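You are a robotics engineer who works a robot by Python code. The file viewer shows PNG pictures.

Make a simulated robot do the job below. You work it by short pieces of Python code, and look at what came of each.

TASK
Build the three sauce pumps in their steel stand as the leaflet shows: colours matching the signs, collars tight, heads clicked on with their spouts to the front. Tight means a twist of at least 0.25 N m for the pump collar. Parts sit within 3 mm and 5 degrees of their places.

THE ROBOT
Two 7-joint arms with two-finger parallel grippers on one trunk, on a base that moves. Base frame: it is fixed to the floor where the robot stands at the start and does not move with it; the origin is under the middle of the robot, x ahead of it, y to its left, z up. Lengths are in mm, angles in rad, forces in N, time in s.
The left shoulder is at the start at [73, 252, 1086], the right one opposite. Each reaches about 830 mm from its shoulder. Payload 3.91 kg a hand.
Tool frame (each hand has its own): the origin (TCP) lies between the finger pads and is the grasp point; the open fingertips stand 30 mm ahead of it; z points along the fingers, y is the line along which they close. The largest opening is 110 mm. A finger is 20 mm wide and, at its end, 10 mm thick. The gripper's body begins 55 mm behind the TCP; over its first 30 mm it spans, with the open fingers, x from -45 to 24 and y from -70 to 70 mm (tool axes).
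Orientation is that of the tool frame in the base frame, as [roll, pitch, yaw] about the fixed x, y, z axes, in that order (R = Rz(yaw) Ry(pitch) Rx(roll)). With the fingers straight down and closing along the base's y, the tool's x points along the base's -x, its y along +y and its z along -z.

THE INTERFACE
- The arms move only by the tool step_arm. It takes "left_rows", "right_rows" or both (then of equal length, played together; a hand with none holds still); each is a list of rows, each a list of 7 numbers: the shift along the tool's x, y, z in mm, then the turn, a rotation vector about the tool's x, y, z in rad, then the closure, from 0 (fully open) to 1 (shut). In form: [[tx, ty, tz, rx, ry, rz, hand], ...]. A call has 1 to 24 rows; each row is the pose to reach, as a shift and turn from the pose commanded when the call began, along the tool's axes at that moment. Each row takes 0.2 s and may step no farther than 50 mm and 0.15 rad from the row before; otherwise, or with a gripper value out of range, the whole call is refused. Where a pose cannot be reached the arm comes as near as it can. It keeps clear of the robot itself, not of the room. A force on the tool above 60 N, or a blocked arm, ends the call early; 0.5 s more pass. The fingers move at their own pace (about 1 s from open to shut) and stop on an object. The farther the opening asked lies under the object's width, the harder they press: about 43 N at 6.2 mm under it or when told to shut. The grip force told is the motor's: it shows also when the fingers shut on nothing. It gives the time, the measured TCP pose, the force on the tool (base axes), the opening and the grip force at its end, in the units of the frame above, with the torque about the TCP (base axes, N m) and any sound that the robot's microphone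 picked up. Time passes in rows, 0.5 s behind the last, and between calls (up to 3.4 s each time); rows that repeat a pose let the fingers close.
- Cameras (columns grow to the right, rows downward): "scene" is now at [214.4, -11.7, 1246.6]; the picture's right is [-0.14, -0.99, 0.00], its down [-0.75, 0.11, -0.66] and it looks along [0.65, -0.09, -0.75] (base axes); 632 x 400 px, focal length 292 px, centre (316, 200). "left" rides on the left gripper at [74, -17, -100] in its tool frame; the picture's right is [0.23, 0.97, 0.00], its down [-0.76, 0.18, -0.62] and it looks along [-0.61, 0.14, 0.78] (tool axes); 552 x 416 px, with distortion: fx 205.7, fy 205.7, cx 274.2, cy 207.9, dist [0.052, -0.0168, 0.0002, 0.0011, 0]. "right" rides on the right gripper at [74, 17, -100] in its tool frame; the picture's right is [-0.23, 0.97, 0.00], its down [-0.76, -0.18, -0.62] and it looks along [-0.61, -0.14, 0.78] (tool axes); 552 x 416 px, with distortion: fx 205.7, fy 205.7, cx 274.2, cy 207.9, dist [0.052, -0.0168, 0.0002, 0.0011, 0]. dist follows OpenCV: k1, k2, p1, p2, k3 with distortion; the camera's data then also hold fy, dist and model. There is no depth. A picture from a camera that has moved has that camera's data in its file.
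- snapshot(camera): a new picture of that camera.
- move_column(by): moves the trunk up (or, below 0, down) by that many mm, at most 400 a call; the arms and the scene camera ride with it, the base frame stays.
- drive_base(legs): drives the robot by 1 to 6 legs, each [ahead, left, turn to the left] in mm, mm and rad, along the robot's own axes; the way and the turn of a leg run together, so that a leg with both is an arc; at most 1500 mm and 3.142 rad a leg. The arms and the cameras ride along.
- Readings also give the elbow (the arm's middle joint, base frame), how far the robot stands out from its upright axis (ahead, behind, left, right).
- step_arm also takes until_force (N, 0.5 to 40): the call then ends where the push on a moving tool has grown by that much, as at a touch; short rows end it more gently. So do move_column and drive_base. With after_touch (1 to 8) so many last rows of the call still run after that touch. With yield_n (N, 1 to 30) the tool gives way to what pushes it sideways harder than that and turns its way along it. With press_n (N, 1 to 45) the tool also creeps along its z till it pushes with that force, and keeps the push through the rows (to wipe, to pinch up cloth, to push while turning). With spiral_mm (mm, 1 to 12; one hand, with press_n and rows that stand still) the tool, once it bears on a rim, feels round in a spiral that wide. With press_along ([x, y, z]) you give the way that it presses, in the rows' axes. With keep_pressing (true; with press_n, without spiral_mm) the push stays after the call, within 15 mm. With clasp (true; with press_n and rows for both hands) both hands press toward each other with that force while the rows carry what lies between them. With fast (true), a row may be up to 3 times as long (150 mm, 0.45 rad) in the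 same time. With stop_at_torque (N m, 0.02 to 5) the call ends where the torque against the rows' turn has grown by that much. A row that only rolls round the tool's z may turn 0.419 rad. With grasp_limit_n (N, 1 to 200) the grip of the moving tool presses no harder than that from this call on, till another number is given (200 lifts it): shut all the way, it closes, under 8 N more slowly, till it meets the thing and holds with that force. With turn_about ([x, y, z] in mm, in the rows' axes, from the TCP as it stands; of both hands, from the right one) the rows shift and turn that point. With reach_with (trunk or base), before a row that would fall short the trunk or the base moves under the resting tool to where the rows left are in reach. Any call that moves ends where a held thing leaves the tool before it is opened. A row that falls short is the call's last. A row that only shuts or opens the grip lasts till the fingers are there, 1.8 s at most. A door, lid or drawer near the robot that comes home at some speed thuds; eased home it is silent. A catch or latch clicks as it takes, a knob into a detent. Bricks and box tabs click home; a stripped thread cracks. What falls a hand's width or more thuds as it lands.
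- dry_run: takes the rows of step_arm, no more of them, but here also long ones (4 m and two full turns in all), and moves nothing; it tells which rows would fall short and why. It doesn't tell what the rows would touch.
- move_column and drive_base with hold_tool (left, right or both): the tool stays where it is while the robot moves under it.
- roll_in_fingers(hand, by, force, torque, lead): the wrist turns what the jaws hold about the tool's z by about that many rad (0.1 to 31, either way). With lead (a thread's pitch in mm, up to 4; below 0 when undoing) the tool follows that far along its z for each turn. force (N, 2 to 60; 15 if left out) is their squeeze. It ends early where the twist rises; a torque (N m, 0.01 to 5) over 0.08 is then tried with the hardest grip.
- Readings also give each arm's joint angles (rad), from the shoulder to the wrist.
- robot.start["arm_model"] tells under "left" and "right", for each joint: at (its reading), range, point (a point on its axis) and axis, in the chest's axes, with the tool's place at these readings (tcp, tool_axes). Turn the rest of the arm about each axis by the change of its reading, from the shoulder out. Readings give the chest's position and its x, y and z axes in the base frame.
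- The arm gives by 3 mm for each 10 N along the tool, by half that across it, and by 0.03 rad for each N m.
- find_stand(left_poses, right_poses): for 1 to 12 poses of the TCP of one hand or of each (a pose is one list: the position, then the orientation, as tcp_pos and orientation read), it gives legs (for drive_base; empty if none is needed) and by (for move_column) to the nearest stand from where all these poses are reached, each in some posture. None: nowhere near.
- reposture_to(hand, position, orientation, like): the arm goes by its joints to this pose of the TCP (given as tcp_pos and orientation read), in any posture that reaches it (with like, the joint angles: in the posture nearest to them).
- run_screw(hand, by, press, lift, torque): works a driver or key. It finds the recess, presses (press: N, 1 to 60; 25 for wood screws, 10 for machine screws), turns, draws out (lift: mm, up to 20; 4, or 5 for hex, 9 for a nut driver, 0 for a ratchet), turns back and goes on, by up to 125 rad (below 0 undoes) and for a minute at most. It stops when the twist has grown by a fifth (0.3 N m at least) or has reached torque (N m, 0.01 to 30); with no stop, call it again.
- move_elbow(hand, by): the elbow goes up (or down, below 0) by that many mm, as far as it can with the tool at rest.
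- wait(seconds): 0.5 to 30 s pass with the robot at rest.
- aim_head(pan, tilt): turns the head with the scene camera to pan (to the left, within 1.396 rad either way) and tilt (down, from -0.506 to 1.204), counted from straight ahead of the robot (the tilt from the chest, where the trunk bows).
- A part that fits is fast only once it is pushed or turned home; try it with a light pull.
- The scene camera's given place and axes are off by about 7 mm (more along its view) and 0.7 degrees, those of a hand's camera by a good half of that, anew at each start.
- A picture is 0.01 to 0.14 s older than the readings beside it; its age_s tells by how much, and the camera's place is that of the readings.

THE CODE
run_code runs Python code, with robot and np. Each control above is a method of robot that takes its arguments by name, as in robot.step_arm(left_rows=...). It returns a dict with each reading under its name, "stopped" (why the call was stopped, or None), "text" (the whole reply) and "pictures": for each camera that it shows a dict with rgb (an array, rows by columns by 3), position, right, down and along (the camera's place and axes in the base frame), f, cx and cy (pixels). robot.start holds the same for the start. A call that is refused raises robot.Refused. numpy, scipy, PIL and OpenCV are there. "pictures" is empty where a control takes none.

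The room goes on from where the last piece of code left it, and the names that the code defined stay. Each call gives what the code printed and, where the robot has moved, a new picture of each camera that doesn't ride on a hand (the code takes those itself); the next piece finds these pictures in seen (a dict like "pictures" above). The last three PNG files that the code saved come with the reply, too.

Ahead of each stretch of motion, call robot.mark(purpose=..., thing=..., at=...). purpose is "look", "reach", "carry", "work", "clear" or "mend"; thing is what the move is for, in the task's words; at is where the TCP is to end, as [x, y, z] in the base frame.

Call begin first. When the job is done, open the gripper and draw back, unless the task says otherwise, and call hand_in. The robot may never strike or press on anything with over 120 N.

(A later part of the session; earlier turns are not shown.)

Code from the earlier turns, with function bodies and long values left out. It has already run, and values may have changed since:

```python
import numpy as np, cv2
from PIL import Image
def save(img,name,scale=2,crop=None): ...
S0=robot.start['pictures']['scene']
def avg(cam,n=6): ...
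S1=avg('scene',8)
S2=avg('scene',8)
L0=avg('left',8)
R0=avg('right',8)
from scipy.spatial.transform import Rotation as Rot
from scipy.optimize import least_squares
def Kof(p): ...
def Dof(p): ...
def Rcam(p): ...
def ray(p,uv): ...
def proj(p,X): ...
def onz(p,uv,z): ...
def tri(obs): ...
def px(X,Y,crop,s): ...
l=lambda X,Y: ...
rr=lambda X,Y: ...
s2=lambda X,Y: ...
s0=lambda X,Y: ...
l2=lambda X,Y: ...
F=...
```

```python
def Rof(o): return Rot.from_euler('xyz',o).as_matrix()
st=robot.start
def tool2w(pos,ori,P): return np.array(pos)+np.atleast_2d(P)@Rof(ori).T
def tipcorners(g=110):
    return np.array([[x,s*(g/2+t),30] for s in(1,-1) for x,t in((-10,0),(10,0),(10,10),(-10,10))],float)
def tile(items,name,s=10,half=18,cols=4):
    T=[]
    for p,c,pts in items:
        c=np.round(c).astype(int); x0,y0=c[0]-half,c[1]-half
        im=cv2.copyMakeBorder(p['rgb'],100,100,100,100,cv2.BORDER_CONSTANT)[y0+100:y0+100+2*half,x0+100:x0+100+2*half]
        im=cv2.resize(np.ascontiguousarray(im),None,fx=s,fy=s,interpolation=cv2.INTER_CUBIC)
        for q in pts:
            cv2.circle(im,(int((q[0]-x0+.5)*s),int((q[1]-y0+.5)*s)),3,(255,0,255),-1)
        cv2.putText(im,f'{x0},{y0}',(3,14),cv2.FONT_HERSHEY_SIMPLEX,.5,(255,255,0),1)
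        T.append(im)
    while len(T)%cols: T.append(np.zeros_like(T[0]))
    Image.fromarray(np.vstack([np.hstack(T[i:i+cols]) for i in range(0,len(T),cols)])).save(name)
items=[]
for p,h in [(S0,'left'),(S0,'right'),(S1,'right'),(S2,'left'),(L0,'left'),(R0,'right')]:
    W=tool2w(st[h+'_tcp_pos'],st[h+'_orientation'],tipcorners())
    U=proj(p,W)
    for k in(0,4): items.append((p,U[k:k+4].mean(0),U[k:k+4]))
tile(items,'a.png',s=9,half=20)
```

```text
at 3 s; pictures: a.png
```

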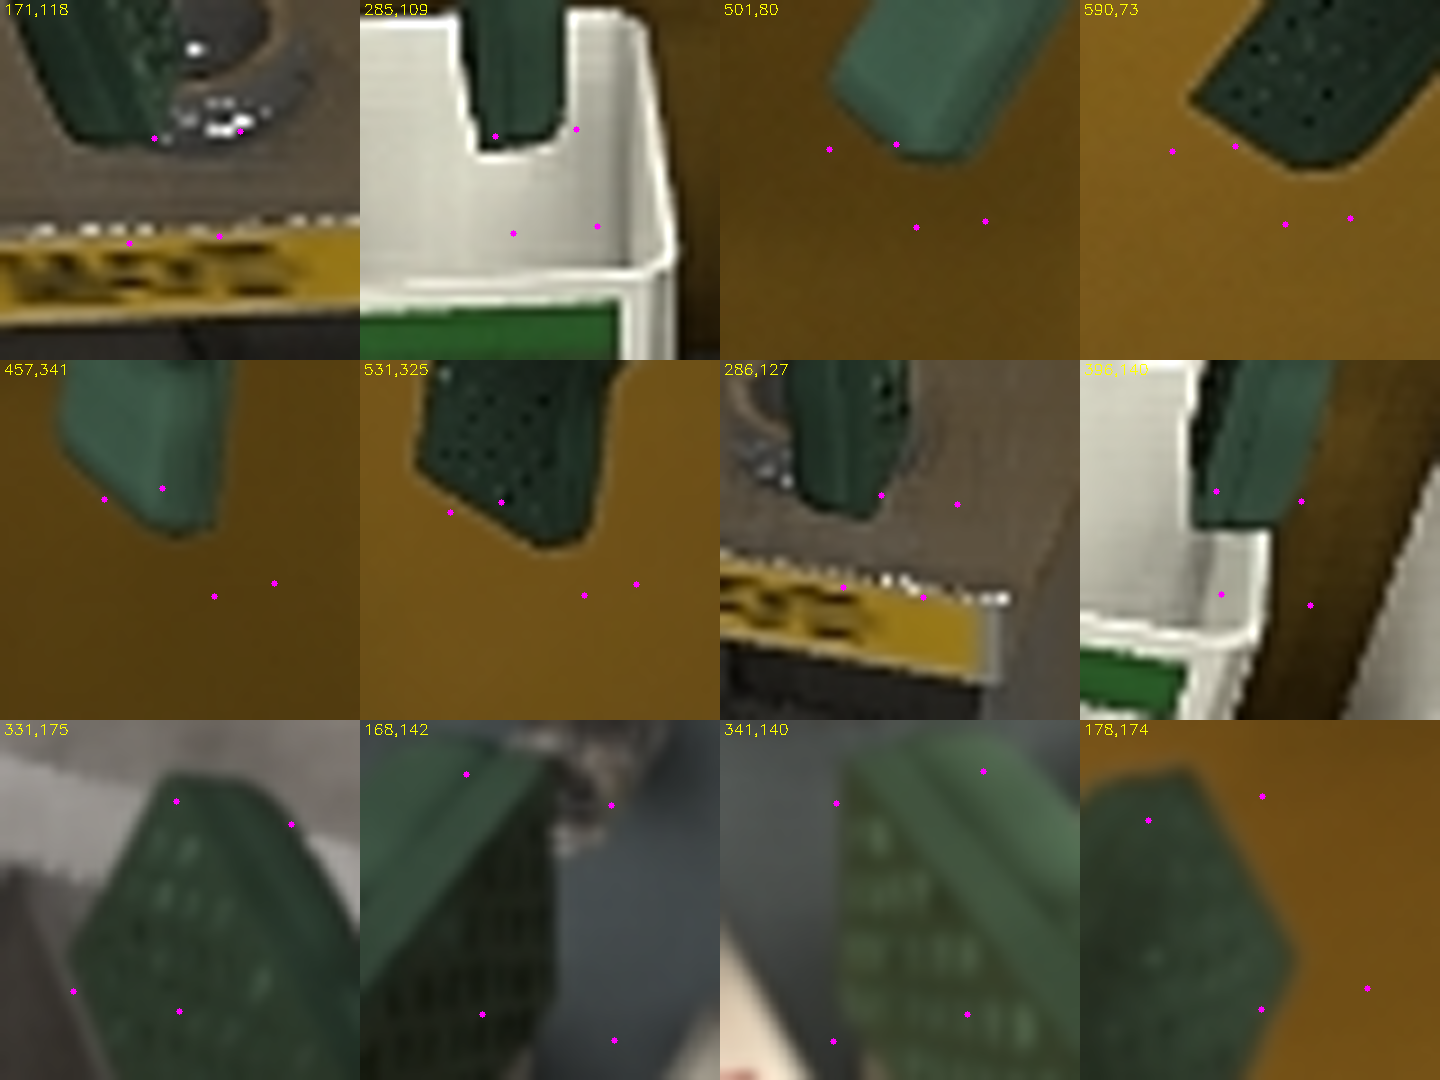

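```python
for p,c in[(S0,'scene'),(S1,'scene'),(S2,'scene'),(L0,'left'),(R0,'right')]: p['cam']=c
CAL={c:np.zeros(6) for c in('scene','left','right')}
def cor(p,cal=None):
    c=(CAL if cal is None else cal)[p['cam']]
    R=Rcam(p); q=dict(p); q['position']=np.array(p['position'],float)+R@c[:3]
    R2=R@Rot.from_rotvec(c[3:]).as_matrix(); q['right'],q['down'],q['along']=R2.T
    return q
def tp(i,x0,y0,X,Y): return (x0+(X-360*(i%4)+.5)/9-.5, y0+(Y-360*(i//4)+.5)/9-.5)
# (picture, hand, side, x, outer?, pixel)
TIP=[(S0,'left',1,10,0,tp(0,171,118,150,147)),(S0,'left',-1,10,0,tp(1,285,109,478,153)),
(S0,'right',1,10,0,tp(2,501,80,972,158)),(S0,'right',-1,-10,0,tp(3,590,73,1188,99)),(S0,'right',-1,10,0,tp(3,590,73,1298,172)),
(S1,'right',1,10,0,tp(4,457,341,216,530)),(S1,'right',-1,-10,0,tp(5,531,325,414,463)),(S1,'right',-1,10,0,tp(5,531,325,540,549)),
(S2,'left',1,10,0,tp(6,286,127,872,521)),(S2,'left',-1,10,0,tp(7,396,140,1195,527)),
(L0,'left',1,10,0,tp(8,331,175,166,773)),(L0,'left',1,-10,0,tp(8,331,175,68,950)),(L0,'left',-1,10,0,tp(9,168,142,553,765)),(L0,'left',-1,-10,0,tp(9,168,142,556,995)),
(R0,'right',1,10,0,tp(10,341,140,842,762)),(R0,'right',1,-10,0,tp(10,341,140,840,1000)),(R0,'right',-1,10,0,tp(11,178,174,1190,766)),(R0,'right',-1,-10,0,tp(11,178,174,1298,955))]
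FP=np.zeros(3)
def BA(F,level=(),verbose=True,tips=True):
    global CAL,FP
    names=list(F); cams=list(CAL)
    X0=[tri([(cor(p),uv) for p,uv in F[k]])[0] for k in names]
    x0=np.concatenate([np.concatenate([CAL[c] for c in cams]),FP,np.ravel(X0)])
    pics={}
    for i,k in enumerate(names):
        for p,uv in F[k]: pics.setdefault(id(p),[p,[],[]]); pics[id(p)][1].append(i); pics[id(p)][2].append(uv)
    def res(x):
        cal={c:x[6*i:6*i+6] for i,c in enumerate(cams)}; fp=x[18:21]; X=x[21:].reshape(-1,3); r=[]
        for c in cams:
            s=1 if c=='scene' else .55
            r+=list(cal[c][:3]/(np.array([4,4,7])*s))+list(cal[c][3:]/(.009*s))
        r+=list(fp/np.array([2,2,.5]))
        for p,ii,uv in pics.values(): r+=list(((proj(cor(p,cal),X[ii])-np.array(uv))/.5).ravel())
        if tips:
          for p,h,s,xx,o,uv in TIP:
            W=tool2w(st[h+'_tcp_pos'],st[h+'_orientation'],[xx+np.sign(xx)*fp[2],s*(55+fp[0]),30+fp[1]])
            r+=list((proj(cor(p,cal),W)[0]-uv)/1.0)
        for g in level:
            z=np.array([X[names.index(k)][2] for k in g if k in names]); r+=list((z-z.mean())/.5)
        return np.array(r)
    so=least_squares(res,x0,loss='soft_l1',f_scale=1.5,x_scale='jac')
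    x=so.x; CAL={c:x[6*i:6*i+6] for i,c in enumerate(cams)}; FP=x[18:21]
    P={k:x[21+3*i:24+3*i] for i,k in enumerate(names)}
    if verbose:
        for c in cams: print(c,np.round(CAL[c][:3],1),np.round(np.degrees(CAL[c][3:]),2))
        print('finger',FP.round(2),'cost',so.cost)
        for k in names: print(k,P[k].round(1),[np.round(proj(cor(p),P[k])[0]-uv,1).tolist() for p,uv in F[k]])
    return P
LEV=[['barrel1','barrel2','barrel3'],['rod1','rod2','rod3'],['collar1','collar2','collar3'],['headY','headR','headG'],['matFL','matFR'],['lipL','lipR'],['spring1','spring2','spring3']]
F['signR']=[l(617,763),s2(864,290)]
del F['signL']
P=BA(F,LEV)
```

```text
scene [5.7 3.8 2.8] [-0.84 -0.02 -0.57]
left [1.7 2.5 2.2] [-0.02  0.18  0.15]
right [2.5 1.  4.8] [-0.39  0.14 -0.21]
finger [ 1.14  0.08 -0.37] cost 24.854836150549808
barrel1 [477.1  32.7 899.9] [[-0.1, -0.0], [0.1, -0.0], [-0.2, 0.1]]
barrel2 [534.3  29.6 899.9] [[0.1, 0.1], [0.2, -0.1], [-0.0, 0.2]]
barrel3 [590.8  26.4 899.9] [[0.1, -0.0], [0.2, -0.1], [-0.1, 0.1]]
rod1 [474.  -31.9 880.4] [[0.1, -0.1], [0.3, -0.3], [-0.2, 0.1]]
rod2 [530.1 -34.9 880.5] [[-0.1, 0.2], [0.1, -0.1], [-0.1, 0.4]]
rod3 [586.7 -38.2 880.5] [[0.0, -0.1], [-0.0, -0.3], [-0.3, -0.6], [-0.3, -0.6]]
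ball3 [748.1  40.2 787. ] [[0.3, 0.0], [0.0, 0.0], [0.2, -0.1]]
ball2 [ 518.7 -209.8  795.1] [[0.0, 0.2], [-0.0, -0.2], [0.1, -0.0]]
ball1 [ 581.5 -162.9  802.4] [[-0.4, 0.0], [0.2, 0.3], [-0.2, 0.6]]
ring [ 467.3 -156.6  795.1] [[-0.3, 0.1], [0.1, 0.1], [-0.2, 0.4]]
collar1 [ 463.8 -221.9  808.2] [[-0.3, 0.2], [0.1, -0.0], [-0.2, 0.2]]
collar2 [ 523.  -154.4  808.3] [[-0.0, 0.1], [0.0, 0.1], [0.1, 0.3]]
collar3 [ 577.5 -228.5  808.2] [[0.2, -0.3], [0.0, 0.2], [0.2, -0.2]]
headY [ 455.2 -365.2  805.5] [[0.0, 0.0], [0.0, 0.1]]
headR [ 512.5 -368.5  805.5] [[0.2, 0.0], [0.2, -0.0]]
headG [ 569.5 -371.4  805.5] [[0.2, -0.5], [-0.1, 0.3], [-0.0, -0.3]]
matFL [444.7  68.4 784.6] [[-0.3, 0.0], [-0.1, -0.6], [-0.1, 0.8]]
matFR [ 421.2 -389.1  784.5] [[-0.2, -0.2], [-0.2, -0.3]]
lipR [606.3  96.1 781.6] [[-0.0, -0.1], [-0.0, -0.1]]
lipL [623.1 420.7 781.6] [[-0.1, -0.0], [-0.1, -0.0]]
signR [631.1  97.1 901.8] [[0.3, 0.2], [0.3, 0.2]]
spring1 [469.6 -96.7 841.7] [[0.1, 0.5], [-0.5, -0.3], [-0.2, 0.5]]
spring2 [ 527.  -100.4  841. ] [[0.1, -0.6], [0.6, 0.7], [0.6, -0.1]]
spring3 [ 583.2 -103.6  841.1] [[0.2, -0.1], [0.3, -0.3]]
at 3 s; pictures: none, as the robot has not moved
```

```python
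def show(p,name,crop,s,pts=None,gamma=1.0,grid=10):
    a=p['rgb'][crop[1]:crop[3],crop[0]:crop[2]].astype(float)
    a=(255*(a/255)**gamma).astype(np.uint8)
    a=cv2.resize(np.ascontiguousarray(a),None,fx=s,fy=s,interpolation=cv2.INTER_CUBIC)
    if pts is not None:
        for q in proj(cor(p),pts):
            if np.all(np.abs(q)<3000): cv2.circle(a,(int(round((q[0]-crop[0]+.5)*s-.5)),int(round((q[1]-crop[1]+.5)*s-.5))),1 if len(pts)>60 else 2,(255,0,255),-1)
    Image.fromarray(a).save(name)
show(S0,'a.png',(10,95,270,225),6,gamma=.7)
show(S0,'b.png',(255,95,475,195),7)
show(S2,'c.png',(345,125,595,250),6)
```

```text
at 3 s; pictures: a.png, b.png, c.png
```

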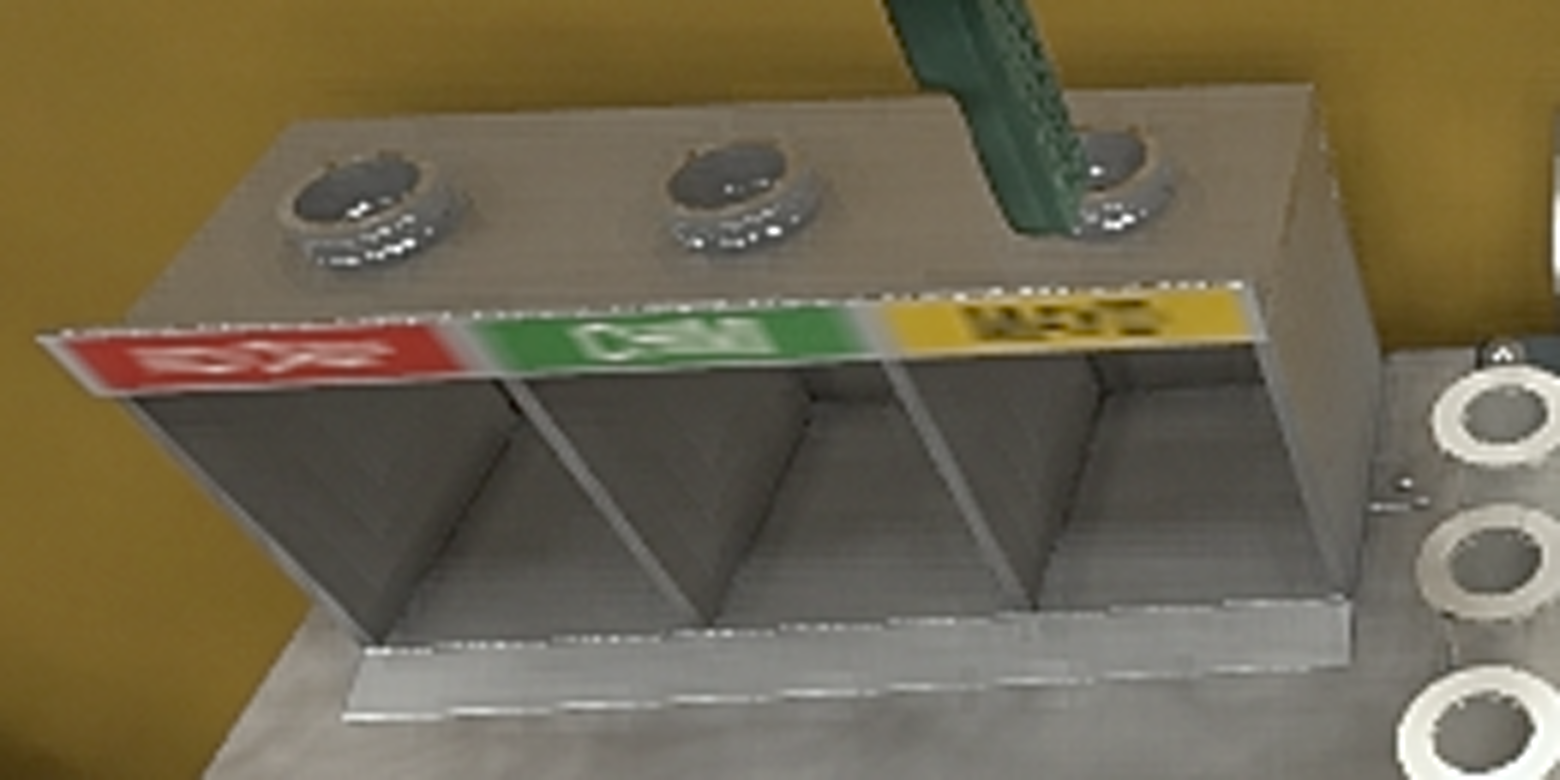

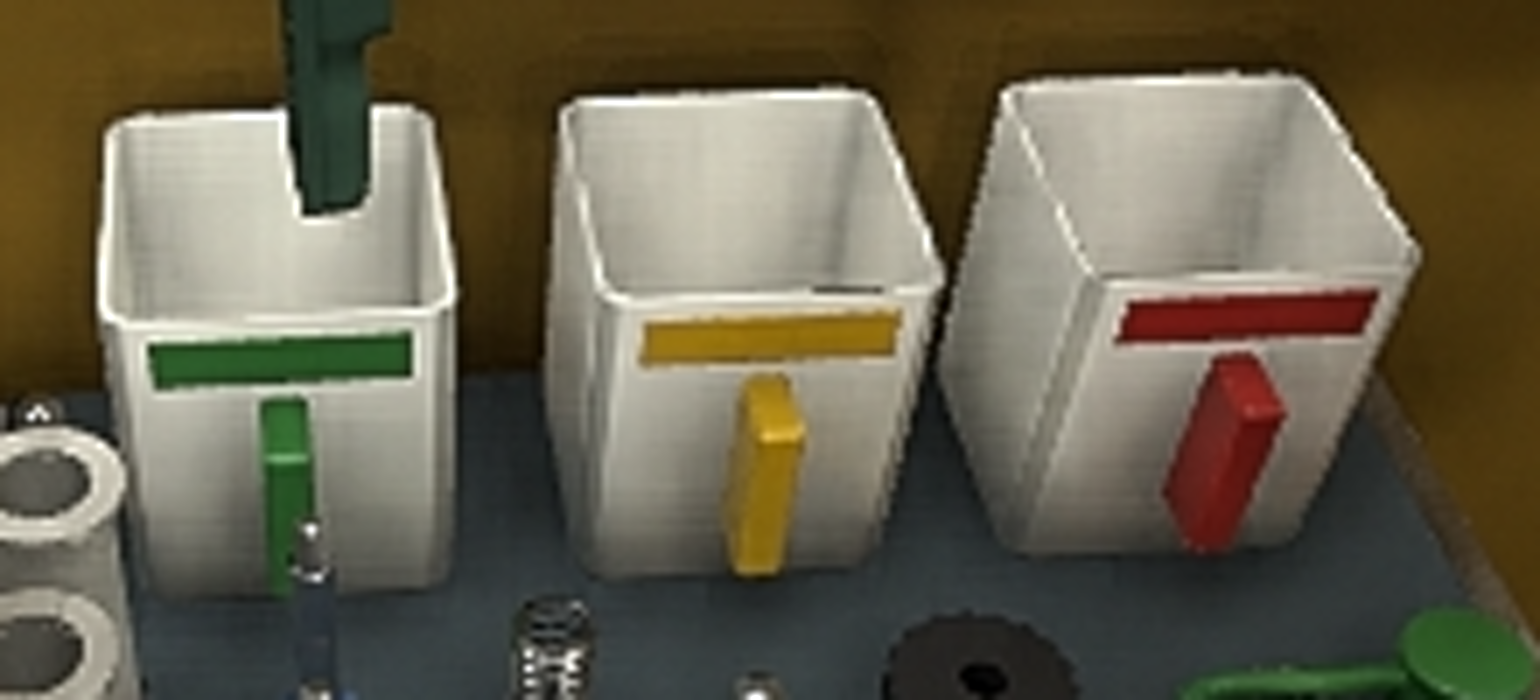

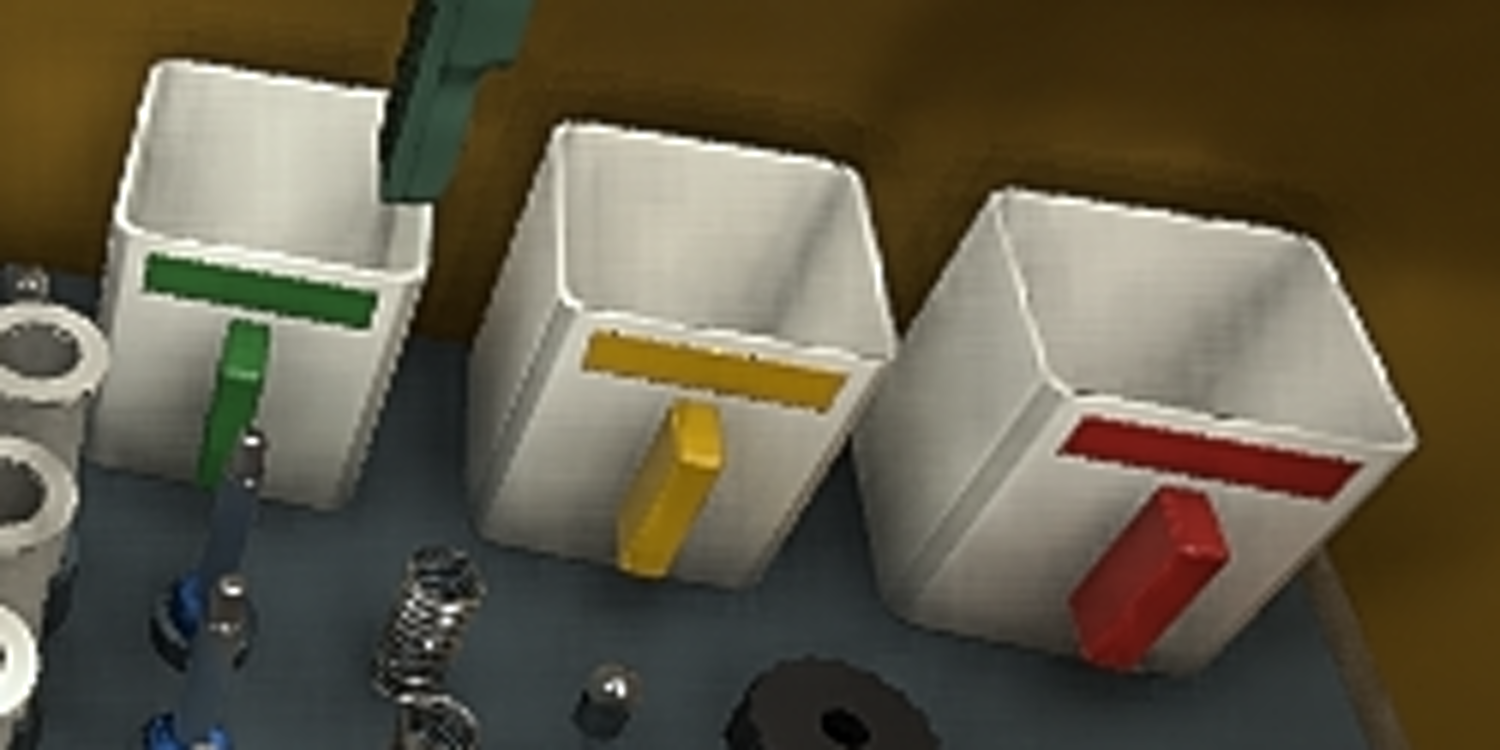

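```python
sa=lambda X,Y:(S0,px(X,Y,(10,95),6))
sb=lambda X,Y:(S0,px(X,Y,(255,95),7))
sc=lambda X,Y:(S2,px(X,Y,(345,125),6))
F.update({
'gTL':[sb(148,343),sc(149,254),l(346,743),rr(1264,625)],
'gTR':[sb(412,332),sc(379,291),l(147,703),rr(1045,657)],
'gBL':[sb(155,391),sc(144,292),l(347,718),rr(1238,610)],
'gBR':[sb(412,377),sc(369,329),l(155,677),rr(1024,639)],
'rTL':[sb(1128,299),sc(1086,414),rr(506,738)],
'rTR':[sb(1380,289),sc(1363,462),rr(337,760)],
'rBL':[sb(1115,343),sc(1059,453),rr(500,720)],
'rBR':[sb(1362,333),sc(1327,500),rr(333,743)],
'yTL':[sb(643,324),sc(595,331),rr(864,683)],
'yBL':[sb(640,366),sc(582,369),rr(850,668)],
'ghF':[sb(287,458),sc(240,373),l(266,636)],
'ghB':[sb(283,399),sc(250,323),l(260,687)],
'rhF':[sb(1260,414),sc(1205,551),rr(410,675)],
'rhB':[sb(1235,355),sc(1183,490),rr(410,720)],
'yhF':[sb(777,437),sc(698,463),rr(755,615)],
'lipR':[l(612,546),s2(856,500),sa(1353,664)],
'lipL':[l(1249,709),s2(308,386),sa(343,718)],
'lip2R':[l(593,598),s2(866,461),sa(1351,599)],
'lip2L':[l(1224,757),s2(330,351),sa(363,652)],
'signTR':[l(617,804),s2(871,255),sa(1252,283)],
'signTL':[l(1422,981),s2(236,149),sa(38,338)],
'signR':[l(617,763),s2(864,290),sa(1268,340)],
'neckY':[l(703,945),sa(1093,163)],
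})
LEV+=[['gTL','gTR','rTL','rTR','yTL'],['gBL','gBR','rBL','rBR','yBL'],['lip2L','lip2R'],['signTL','signTR'],['ghF','ghB','rhF','rhB','yhF']]
P=BA(F,LEV)
A=np.radians(-3.05); RT=Rot.from_euler('z',A).as_matrix()
T=lambda X:np.array(X)@RT
W=lambda X:np.array(X,float)@RT.T
print()
for k in P: print(k,T(P[k]).round(1))
```

```text
scene [6.6 4.3 2.2] [-0.74 -0.14 -0.59]
left [1.9 2.6 2.4] [-0.02  0.13  0.12]
right [2.3 1.2 4.9] [-0.37  0.21 -0.17]
finger [ 1.02 -0.29 -0.38] cost 49.36859881121043
barrel1 [477.2  32.7 900.4] [[-0.0, -0.1], [0.1, -0.1], [-0.2, 0.0]]
barrel2 [534.3  29.6 900.4] [[0.2, 0.1], [0.2, -0.1], [0.1, 0.2]]
barrel3 [590.8  26.5 900.4] [[0.1, 0.1], [0.2, -0.1], [0.0, 0.2]]
rod1 [474.1 -31.9 880.9] [[0.1, -0.2], [0.3, -0.3], [-0.2, 0.0]]
rod2 [530.2 -34.8 881. ] [[-0.0, 0.2], [0.1, -0.0], [-0.0, 0.4]]
rod3 [586.8 -38.1 881. ] [[0.1, -0.0], [0.0, -0.2], [-0.2, -0.6], [-0.3, -0.6]]
ball3 [745.4  40.4 790.5] [[0.5, 0.1], [0.1, 0.0], [0.3, -0.0]]
ball2 [ 518.8 -209.6  795.8] [[0.0, 0.2], [-0.0, -0.1], [0.1, 0.0]]
ball1 [ 581.5 -162.7  803.2] [[-0.3, 0.1], [0.2, 0.3], [-0.2, 0.7]]
ring [ 467.4 -156.4  795.8] [[-0.3, 0.0], [0.1, 0.2], [-0.2, 0.4]]
collar1 [ 463.9 -221.7  808.9] [[-0.3, 0.1], [0.1, 0.0], [-0.2, 0.3]]
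collar2 [ 523.  -154.3  809. ] [[-0.0, 0.1], [0.1, 0.1], [0.1, 0.3]]
collar3 [ 577.5 -228.3  808.9] [[0.3, -0.3], [0.1, 0.3], [0.2, -0.1]]
headY [ 455.3 -364.8  806.4] [[0.1, 0.1], [0.1, 0.1]]
headR [ 512.6 -368.   806.4] [[0.2, 0.1], [0.3, 0.1]]
headG [ 569.5 -370.9  806.4] [[0.2, -0.5], [-0.0, 0.4], [0.1, -0.2]]
matFL [444.8  68.3 785.2] [[-0.2, -0.0], [-0.0, -0.6], [-0.0, 0.7]]
matFR [ 421.5 -388.6  785.2] [[-0.2, -0.1], [-0.2, -0.2]]
lipR [607.5  95.9 780. ] [[-0.2, -0.0], [0.3, 0.3], [-0.8, -0.2]]
lipL [625.  423.3 780. ] [[0.2, 0.4], [0.1, 0.0], [0.2, 0.2]]
signR [630.7  96.3 902.6] [[0.1, 0.2], [0.8, 0.3], [-0.6, -0.0]]
spring1 [469.7 -96.7 842.3] [[0.1, 0.4], [-0.5, -0.2], [-0.2, 0.5]]
spring2 [ 527.1 -100.3  841.6] [[0.1, -0.6], [0.6, 0.8], [0.7, -0.1]]
spring3 [ 583.2 -103.5  841.7] [[0.2, -0.0], [0.3, -0.2]]
gTL [653.9  -1.2 890.3] [[-0.1, 0.5], [-0.0, 0.1], [-0.3, 0.2], [0.2, 0.3]]
gTR [651.3 -72.6 890.1] [[-0.1, 0.1], [0.2, 0.3], [-0.4, -0.1], [0.6, 0.6]]
gBL [651.6  -1.5 877.7] [[-0.2, -0.3], [-0.0, -0.4], [0.4, 0.0], [-0.7, -1.0]]
gBR [648.9 -72.5 877.3] [[0.1, -0.3], [0.2, -0.1], [0.1, -0.1], [0.1, -0.1]]
rTL [ 640.4 -271.2  890.5] [[0.1, 0.1], [-0.2, 0.0], [-0.1, 0.1]]
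rTR [ 635.5 -341.8  890.7] [[-0.1, 0.2], [-0.4, 0.3], [-0.5, 0.2]]
rBL [ 638.5 -270.2  877.3] [[0.0, -0.2], [0.0, -0.5], [-0.1, -0.6]]
rBR [ 634.4 -340.9  877.2] [[-0.2, -0.2], [0.3, -0.3], [0.1, -0.4]]
yTL [ 646.7 -136.   890.3] [[0.2, 0.0], [0.0, 0.2], [0.2, 0.2]]
yBL [ 645.1 -135.4  877.5] [[-0.1, -0.2], [-0.3, -0.5], [-0.6, -0.8]]
ghF [627.2 -35.3 870.2] [[-0.2, 0.1], [0.4, 0.2], [0.2, 0.2]]
ghB [651.1 -36.4 870.2] [[-0.1, 0.2], [-0.0, 0.2], [-0.1, 0.3]]
rhF [ 612.7 -305.1  870.2] [[0.2, -0.4], [-0.4, -0.1], [-0.2, -0.3]]
rhB [ 636.2 -306.6  870.3] [[-0.1, 0.2], [-0.0, 0.2], [-0.0, 0.3]]
yhF [ 618.7 -169.7  869.9] [[0.3, 0.2], [0.2, -0.2], [0.4, 0.1]]
lip2R [631.2  95.1 786.1] [[0.4, 0.1], [0.6, 0.0], [-0.1, 0.0]]
lip2L [649.3 422.7 786.1] [[-0.2, -0.2], [-0.6, -0.1], [0.2, -0.1]]
signTR [631.5  94.9 923.3] [[0.0, -0.2], [0.0, -0.0], [-0.0, -0.2]]
signTL [648.3 424.5 923.4] [[-0.2, -0.5], [-0.7, -0.5], [0.2, -0.1]]
neckY [691.6 146.5 926.5] [[-0.0, -0.0], [-0.0, -0.0]]

barrel1 [474.8  58.1 900.4]
barrel2 [532.   58.  900.4]
barrel3 [588.6  57.9 900.4]
rod1 [475.1  -6.7 880.9]
rod2 [531.3  -6.6 881. ]
rod3 [588.   -6.9 881. ]
ball3 [742.2  80.  790.5]
ball2 [ 529.2 -181.7  795.8]
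ball1 [ 589.3 -131.5  803.2]
ring [ 475.1 -131.4  795.8]
collar1 [ 475.1 -196.7  808.9]
collar2 [ 530.5 -126.2  809. ]
collar3 [ 588.8 -197.3  808.9]
headY [ 474.1 -340.   806.4]
headR [ 531.5 -340.3  806.4]
headG [ 588.5 -340.1  806.4]
matFL [440.6  91.9 785.2]
matFR [ 441.6 -365.7  785.2]
lipR [601.6 128.1 780. ]
lipL [601.6 455.9 780. ]
signR [624.7 129.7 902.6]
spring1 [474.2 -71.5 842.3]
spring2 [531.6 -72.1 841.6]
spring3 [587.9 -72.3 841.7]
gTL [653.1  33.6 890.3]
gTR [654.2 -37.8 890.1]
gBL [650.7  33.1 877.7]
gBR [651.8 -37.9 877.3]
rTL [ 653.9 -236.8  890.5]
rTR [ 652.8 -307.5  890.7]
rBL [ 652.  -235.9  877.3]
rBR [ 651.6 -306.7  877.2]
yTL [ 653.  -101.4  890.3]
yBL [ 651.4 -100.9  877.5]
ghF [628.2  -1.9 870.2]
ghB [652.1  -1.7 870.2]
rhF [ 628.1 -272.1  870.2]
rhB [ 651.6 -272.3  870.3]
yhF [ 626.9 -136.5  869.9]
lip2R [625.3 128.5 786.1]
lip2L [625.9 456.7 786.1]
signTR [625.5 128.3 923.3]
signTL [624.8 458.4 923.4]
neckY [682.9 183.1 926.5]
at 3 s; pictures: none, as the robot has not moved
```

```python
def onp(o,axis,val):
    p,uv=o; a,d=ray(cor(p),uv); a=T(a); d=T(d); return (a+d*(val-a[axis])/d[axis]).round(1)
print('jar front rim',onp(sb(280,323),0,652),onp(sb(760,297),0,652),onp(sb(1250,275),0,652),onp(sc(270,258),0,652))
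print('jar front bottom',onp(sb(200,597),2,785),onp(sb(650,578),2,785),onp(sb(1100,553),2,785),onp(sc(130,472),2,785))
zt=896
print('jar sides',onp(sb(100,230),2,zt),onp(sb(448,220),2,zt),onp(sb(574,200),2,zt),onp(sb(908,180),2,zt))
print('jar back',onp(sb(200,114),2,zt),onp(sb(720,91),2,zt),onp(sb(1150,76),2,zt))
print('handle bottom front',onp(sb(757,576),0,626),onp(sb(1207,551),0,626),onp(sc(640,577),0,626))
print('handle width',onp(sb(262,458),2,870),onp(sb(313,458),2,870))
print('dividers bottom',[onp(sa(*q),0,625.3) for q in[(363,650),(383,648),(698,626),(718,625),(1020,610),(1038,609),(1333,598),(1351,597)]])
print('bay back floor',[onp(sa(*q),2,786) for q in[(1103,396),(1250,381),(812,399),(522,410)]])
print('top back corners',onp(sa(1313,85),0,740),onp(sa(1313,85),1,128.3),onp(sa(290,124),1,457.5),onp(s2(927,137),1,128.3),onp(s2(376,56),1,457.5))
print('necks',[onp(o,2,926) for o in[sa(356,190),sa(728,176),s2(402,98),s2(592,128),l(703,945)]])
print('neck rim',[onp(o,2,926) for o in[sa(668,185),sa(788,165),sa(652,190),sa(803,165)]])
print('table back',onp(sa(1420,351),2,780),onp(sb(480,374),2,785),onp(l(470,795),2,780),onp(rr(210,822),2,780))
print('table front',onp(s2(55,600),2,780),onp(rr(52,143),2,780))
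print('barrel flange',[onp(o,2,900.4) for o in[l(471,277),l(631,277),l(504,277),l(598,277)]])
show(S1,'a.png',(200,240,480,400),5)
show(S2,'b.png',(420,0,632,130),6)
```

```text
jar front rim [652.   -2.4 897. ] [ 652.  -132.1  898.5] [ 652.  -268.   898.5] [652.   -2.9 898. ]
jar front bottom [661.3  27.9 785. ] [ 659.3 -113.2  785. ] [ 660.  -257.9  785. ] [659.4  26.7 785. ]
jar sides [698.4  46.8 896. ] [696.1 -51.2 896. ] [703.1 -88.  896. ] [ 706.  -185.8  896. ]
jar back [754.2  18.5 896. ] [ 755.6 -139.2  896. ] [ 754.5 -272.6  896. ]
handle bottom front [ 626.  -136.9  817.6] [ 626.  -271.6  818.2] [ 626.  -136.9  817.3]
handle width [629.    4.5 870. ] [628.   -9.2 870. ]
dividers bottom [array([625.3, 455.9, 787.5]), array([625.3, 449.2, 787.9]), array([625.3, 345.5, 790.4]), array([625.3, 339. , 790.3]), array([625.3, 239.3, 789.7]), array([625.3, 233.3, 789.7]), array([625.3, 134.3, 787.1]), array([625.3, 128.1, 787.1])]
bay back floor [array([737.5, 233.9, 786. ]), array([742.1, 178.8, 786. ]), array([743.8, 344.5, 786. ]), array([745.4, 452.4, 786. ])]
top back corners [740.  126.  914.8] [749.2 128.3 909.1] [746.7 457.5 910.8] [738.6 128.3 916.3] [747.8 457.5 909.1]
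necks [array([685.2, 399.9, 926. ]), array([684.6, 291.8, 926. ]), array([685.6, 398.9, 926. ]), array([685.5, 291. , 926. ]), array([683.5, 183.6, 926. ])]
neck rim [array([681.2, 308.2, 926. ]), array([689.1, 275.5, 926. ]), array([679., 312., 926.]), array([688.8, 271. , 926. ])]
table back [762.3 116.1 780. ] [761.9 -69.1 785. ] [760.6 104.9 780. ] [ 761.4 -382.2  780. ]
table front [437.  487.6 780. ] [ 436.7 -383.4  780. ]
barrel flange [array([480.6,  38.1, 900.4]), array([469. ,  78.2, 900.4]), array([478.2,  46.3, 900.4]), array([471.4,  69.9, 900.4])]
at 3 s; pictures: a.png, b.png
```

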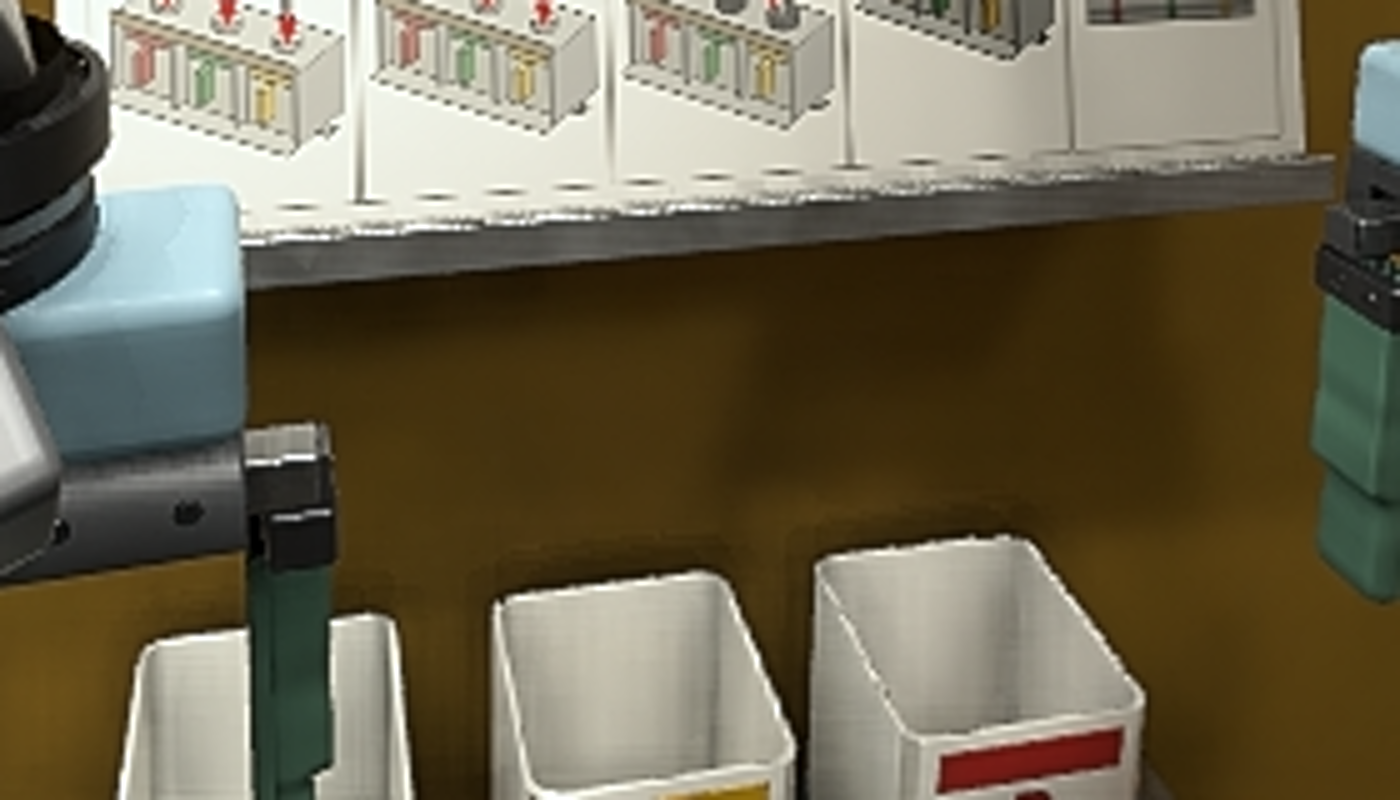

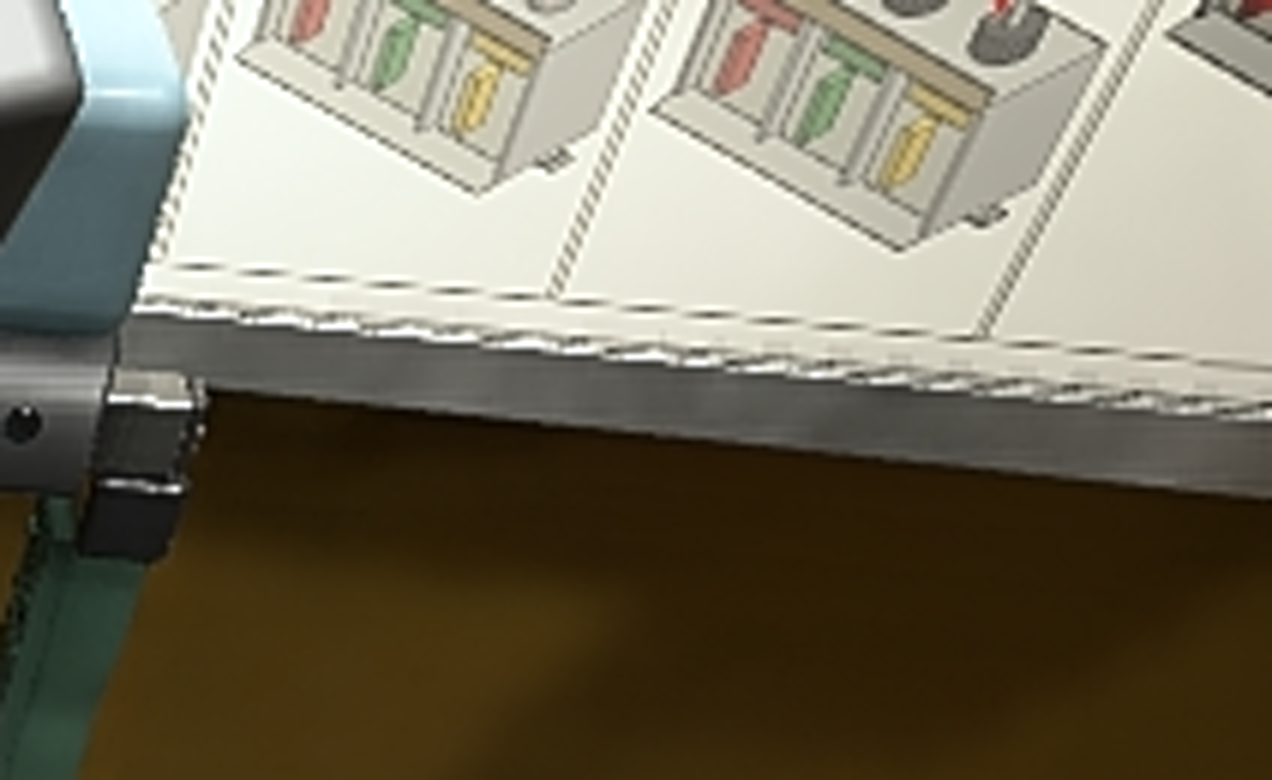

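```python
AM=robot.start['arm_model']
def fk(h,q,allp=False):
    m=AM[h]; R=np.eye(3); t=np.zeros(3); pts=[];axs=[]
    for i in range(7):
        p=R@np.array(m['point'][i])+t; a=R@np.array(m['axis'][i]); a/=np.linalg.norm(a); pts.append(p);axs.append(a)
        Ri=Rot.from_rotvec(a*(q[i]-m['at'][i])).as_matrix()
        R=Ri@R; t=Ri@(t-p)+p
    P_=R@np.array(m['tcp'])+t; Rt=R@np.array(m['tool_axes']).T
    return (P_,Rt,np.array(pts),np.array(axs)) if allp else (P_,Rt)
CH=np.array(st['chest axes']).T; CP=np.array(st['chest position'])
p_,R_=fk('left',st['left_joint angles']); print(CH@p_+CP,(CH@R_).round(3))
def Rtool(yaw=0,tilt=0,side=0):
    # table-frame yaw (deg), fingers lean forward by tilt, lean to the left by side
    return RT@Rot.from_euler('z',yaw,degrees=True).as_matrix()@Rot.from_euler('x',side,degrees=True).as_matrix()@Rot.from_euler('y',-tilt,degrees=True).as_matrix()@np.diag([-1.,1,-1])
def ik(h,P_,R_,base,q0,dz=0):
    Rb=Rot.from_euler('z',base[2]).as_matrix(); C=Rb@CH; c=Rb@(CP+[0,0,dz])+[base[0],base[1],0]
    Pc=C.T@(P_-c); Rc=C.T@R_; rg=np.array(AM[h]['range']); mid=rg.mean(1); hw=(rg[:,1]-rg[:,0])/2
    def f(q):
        p,R=fk(h,q); return np.r_[p-Pc,200*Rot.from_matrix(R@Rc.T).as_rotvec(),.5*((q-mid)/hw)**3,.2*(q-q0)]
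    s=least_squares(f,np.clip(q0,rg[:,0]+1e-3,rg[:,1]-1e-3),bounds=(rg[:,0],rg[:,1]))
    pts=fk(h,s.x,True)[2]@C.T+c
    return s.x,np.linalg.norm(s.fun[:6]),np.min(np.minimum(s.x-rg[:,0],rg[:,1]-s.x)),pts
poses={'jarR':([620,-272,875],Rtool(0,35)),'jarG':([620,-2,875],Rtool(0,35)),'bayR':([605,400,877],Rtool(0,35)),'bayRpre':([480,400,880],Rtool(0,35)),
'bar1':([475,58,920],Rtool()),'neckRhi':([684,400,1075],Rtool()),'neckR':([684,400,945],Rtool()),'neckYhi':([684,184,1075],Rtool()),
'ball2':([529,-182,817],Rtool()),'ball3':([730,70,815],Rtool(30,30)),'col1':([475,-197,820],Rtool()),'headY':([474,-340,820],Rtool(-45)),'headG':([589,-340,820],Rtool(-45)),'headplace':([684,400,1000],Rtool(45))}
for base in[(100,-170,0),(80,-170,-.3),(60,-150,-.5),(100,-100,-.4)]:
    print(base)
    for k,(p,R) in poses.items():
        q,e,m,pts=ik('left',W(p),R,base,np.array([1.2,.9,-1.0,1.2,1.5,-1.5,1.0]))
        print('  ',k,q.round(2),round(e,1),round(m,2),'elbow',pts[3].round(0))
def pose6(p,R): return list(W(p))+list(Rot.from_matrix(R).as_euler('xyz'))
print(robot.find_stand(left_poses=[pose6(*v) for k,v in poses.items() if k not in('jarG','bar1')]))
print(tri([(cor(S1),(466.3,271)),(cor(S0),(548,10))]))
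```

```text
[ 478.57248495   22.109565   1089.77278971] [[-1.    -0.003  0.   ]
 [-0.003  1.    -0.001]
 [-0.    -0.001 -1.   ]]
(100, -170, 0)
   jarR [ 1.96 -0.13 -1.59  1.54  0.81 -1.59  1.61] 0.0 0.27 elbow [ 495.   10. 1036.]
   jarG [ 1.78  0.68 -1.39  2.14  0.75 -1.55  1.34] 0.0 0.37 elbow [ 437.  269. 1003.]
   bayR [ 1.27  1.52 -0.86  1.76  1.38 -0.85  0.23] 0.0 0.75 elbow [ 213.  413. 1071.]
   bayRpre [ 1.43  1.94 -1.25  2.09  1.47 -0.58  0.23] 0.0 0.42 elbow [ 107.  403. 1151.]
   bar1 [ 2.07  0.92 -1.44  2.33  1.62 -1.66  1.35] 0.0 0.19 elbow [ 397.  329. 1082.]
   neckRhi [ 2.4   0.77 -1.47  0.63  1.45 -1.92 -0.2 ] 0.0 0.09 elbow [ 422.  291. 1164.]
   neckR [ 2.1   0.91 -1.37  0.89  1.44 -1.73 -0.08] 0.0 0.28 elbow [ 401.  326. 1092.]
   neckYhi [ 2.41  0.72 -1.52  1.25  1.71 -1.88  0.51] 0.0 0.13 elbow [ 431.  278. 1168.]
   ball2 [ 1.92  0.14 -1.61  1.74  1.37 -1.54  1.55] 0.0 0.47 elbow [ 501.   98. 1022.]
   ball3 [ 1.76  0.55 -1.38  1.57  0.75 -1.52  1.48] 0.0 0.49 elbow [456. 230. 989.]
   col1 [ 1.92  0.1  -1.64  1.88  1.37 -1.55  1.73] 0.0 0.46 elbow [ 501.   84. 1024.]
   headY [ 1.89 -0.34 -1.62  1.37  1.37 -1.55  0.88] 0.0 0.06 elbow [ 470.  -57. 1021.]
   headG [ 1.92 -0.4  -1.57  0.91  1.38 -1.51  0.48] 4.4 0.0 elbow [ 462.  -76. 1031.]
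   headplace [ 2.23  0.87 -1.41  0.83  1.46 -1.81  0.68] 0.0 0.2 elbow [ 407.  318. 1120.]
(80, -170, -0.3)
   jarR [ 1.99  0.25 -1.61  1.8   0.85 -1.67  1.78] 0.0 0.34 elbow [ 553.    4. 1048.]
   jarG [ 1.6   1.1  -1.2   2.35  0.74 -1.57  1.42] 0.0 0.16 elbow [ 459.  274. 1010.]
   bayR [ 1.54  2.   -1.41  1.82  1.64 -0.56  0.11] 0.0 0.57 elbow [ 231.  377. 1149.]
   bayRpre [ 1.7   2.35 -1.64  2.09  1.69 -0.51 -0.07] 0.0 0.22 elbow [ 114.  354. 1168.]
   bar1 [ 1.87  1.38 -1.21  2.51  1.65 -1.68  1.37] 0.8 0.0 elbow [ 404.  330. 1075.]
   neckRhi [ 2.52  1.26 -1.51  0.91  1.38 -2.01 -0.14] 0.0 0.0 elbow [ 427.  309. 1140.]
   neckR [ 1.86  1.39 -1.08  1.11  1.42 -1.77 -0.06] 0.0 0.24 elbow [ 403.  331. 1079.]
   neckYhi [ 2.38  1.18 -1.39  1.49  1.65 -2.01  0.59] 0.0 0.0 elbow [ 452.  289. 1133.]
   ball2 [ 1.88  0.53 -1.56  1.99  1.35 -1.56  1.71] 0.0 0.45 elbow [ 548.   97. 1018.]
   ball3 [ 1.6   0.99 -1.24  1.82  0.76 -1.54  1.57] 0.0 0.47 elbow [479. 246. 996.]
   col1 [ 1.89  0.46 -1.6   2.11  1.34 -1.56  1.9 ] 0.0 0.41 elbow [ 550.   74. 1019.]
   headY [ 1.93  0.03 -1.62  1.64  1.39 -1.53  1.08] 0.0 0.43 elbow [ 532.  -66. 1026.]
   headG [ 1.93  0.04 -1.55  1.28  1.39 -1.53  0.71] 0.0 0.44 elbow [ 533.  -65. 1027.]
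   headplace [ 2.08  1.35 -1.16  1.06  1.37 -1.9   0.7 ] 0.0 0.1 elbow [ 413.  325. 1096.]
(60, -150, -0.5)
   jarR [ 1.99  0.48 -1.6   1.9   0.86 -1.7   1.85] 0.0 0.3 elbow [ 5.750e+02 -1.000e+00  1.049e+03]
   jarG [ 1.39  1.36 -1.02  2.43  0.75 -1.53  1.5 ] 0.0 0.08 elbow [ 471.  277. 1035.]
   bayR [ 1.72  2.23 -1.63  1.84  1.69 -0.54  0.03] 0.0 0.34 elbow [ 233.  363. 1153.]
   bayRpre [ 0.92  2.45 -1.74  2.08  1.14  0.34  0.77] 0.0 0.11 elbow [ 275.  286. 1306.]
   bar1 [ 2.5   1.65 -1.85  2.51  1.7  -1.68  1.33] 16.1 0.0 elbow [ 410.  326. 1080.]
   neckRhi [ 0.64  1.97 -0.22  0.99  1.96 -1.71 -0.17] 0.0 0.3 elbow [ 407.  300. 1213.]
   neckR [ 1.17  1.76 -0.72  1.18  1.74 -1.56 -0.07] 0.0 0.45 elbow [ 398.  329. 1134.]
   neckYhi [ 2.87  1.43 -1.89  1.57  1.68 -2.01  0.6 ] 0.0 0.0 elbow [ 455.  292. 1132.]
   ball2 [ 1.82  0.75 -1.49  2.08  1.33 -1.57  1.77] 0.0 0.43 elbow [ 566.   95. 1015.]
   ball3 [ 1.43  1.24 -1.09  1.91  0.8  -1.51  1.64] 0.0 0.5 elbow [ 490.  251. 1014.]
   col1 [ 1.84  0.67 -1.54  2.19  1.32 -1.58  1.96] 0.0 0.32 elbow [ 570.   68. 1014.]
   headY [ 1.93  0.25 -1.59  1.74  1.39 -1.54  1.16] 0.0 0.47 elbow [ 555.  -73. 1026.]
   headG [ 1.92  0.28 -1.52  1.41  1.39 -1.54  0.79] 0.0 0.47 elbow [ 558.  -63. 1026.]
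   headplace [ 0.89  1.84 -0.43  1.13  1.83 -1.62  0.69] 0.0 0.39 elbow [ 399.  321. 1168.]
(100, -100, -0.4)
   jarR [ 2.03  0.16 -1.65  1.7   0.9  -1.69  1.88] 0.0 0.32 elbow [ 581.   -3. 1057.]
   jarG [ 1.73  1.02 -1.37  2.42  0.74 -1.7   1.66] 0.0 0.1 elbow [ 542.  277. 1019.]
   bayR [ 1.49  2.19 -1.48  2.1   1.36 -0.46  0.49] 0.0 0.38 elbow [ 253.  422. 1186.]
   bayRpre [ 1.23  2.51 -1.67  2.33  1.1  -0.05  0.67] 0.0 0.05 elbow [ 200.  370. 1277.]
   bar1 [ 2.7   1.19 -2.11  2.51  1.78 -1.43  1.59] 22.6 0.0 elbow [ 503.  328. 1156.]
   neckRhi [ 0.63  2.   -0.11  1.33  1.99 -1.66  0.08] 0.0 0.34 elbow [ 399.  377. 1224.]
   neckR [ 1.09  1.71 -0.56  1.49  1.69 -1.59  0.19] 0.0 0.42 elbow [ 399.  407. 1127.]
   neckYhi [ 2.43  1.27 -1.42  1.71  1.74 -2.01  0.83] 0.0 0.0 elbow [ 495.  342. 1131.]
   ball2 [ 1.89  0.44 -1.57  1.94  1.35 -1.56  1.85] 0.0 0.45 elbow [ 592.   90. 1018.]
   ball3 [ 1.64  1.   -1.31  1.93  0.78 -1.63  1.77] 0.0 0.37 elbow [ 539.  276. 1001.]
   col1 [ 1.9   0.35 -1.6   2.03  1.35 -1.56  2.03] 0.0 0.44 elbow [ 590.   60. 1019.]
   headY [ 1.92 -0.06 -1.6   1.49  1.39 -1.54  1.12] 0.0 0.34 elbow [ 545.  -70. 1025.]
   headG [ 1.92 -0.04 -1.54  1.16  1.39 -1.53  0.76] 0.0 0.36 elbow [ 549.  -63. 1027.]
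   headplace [ 0.76  1.87 -0.27  1.44  1.86 -1.57  0.93] 0.0 0.43 elbow [ 398.  395. 1181.]
{'stopped': None, 'text': 'legs: [[225.0, -150.0, 0.0], [0.0, 0.0, -0.262]]\nby: 0.0', 'legs': [[225.0, -150.0, 0.0], [0.0, 0.0, -0.262]], 'by': 0.0, 'pictures': {}}
(array([ 648.38968268, -418.77824307, 1098.64452359]), [[-1.1, -0.1], [1.4, 0.1]])
at 3 s; pictures: scene
```

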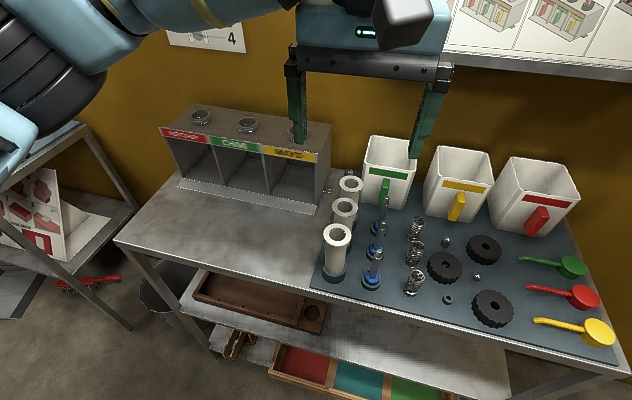

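```python
show(R0,'a.png',(492,270,552,340),10,gamma=.7)
show(L0,'b.png',(0,270,60,340),10,gamma=.7)
show(S0,'c.png',(270,0,590,60),5)
print(S1['position'])
```

```text
[ 229.6  -25.1 1314.1]
at 3 s; pictures: a.png, b.png, c.png
```

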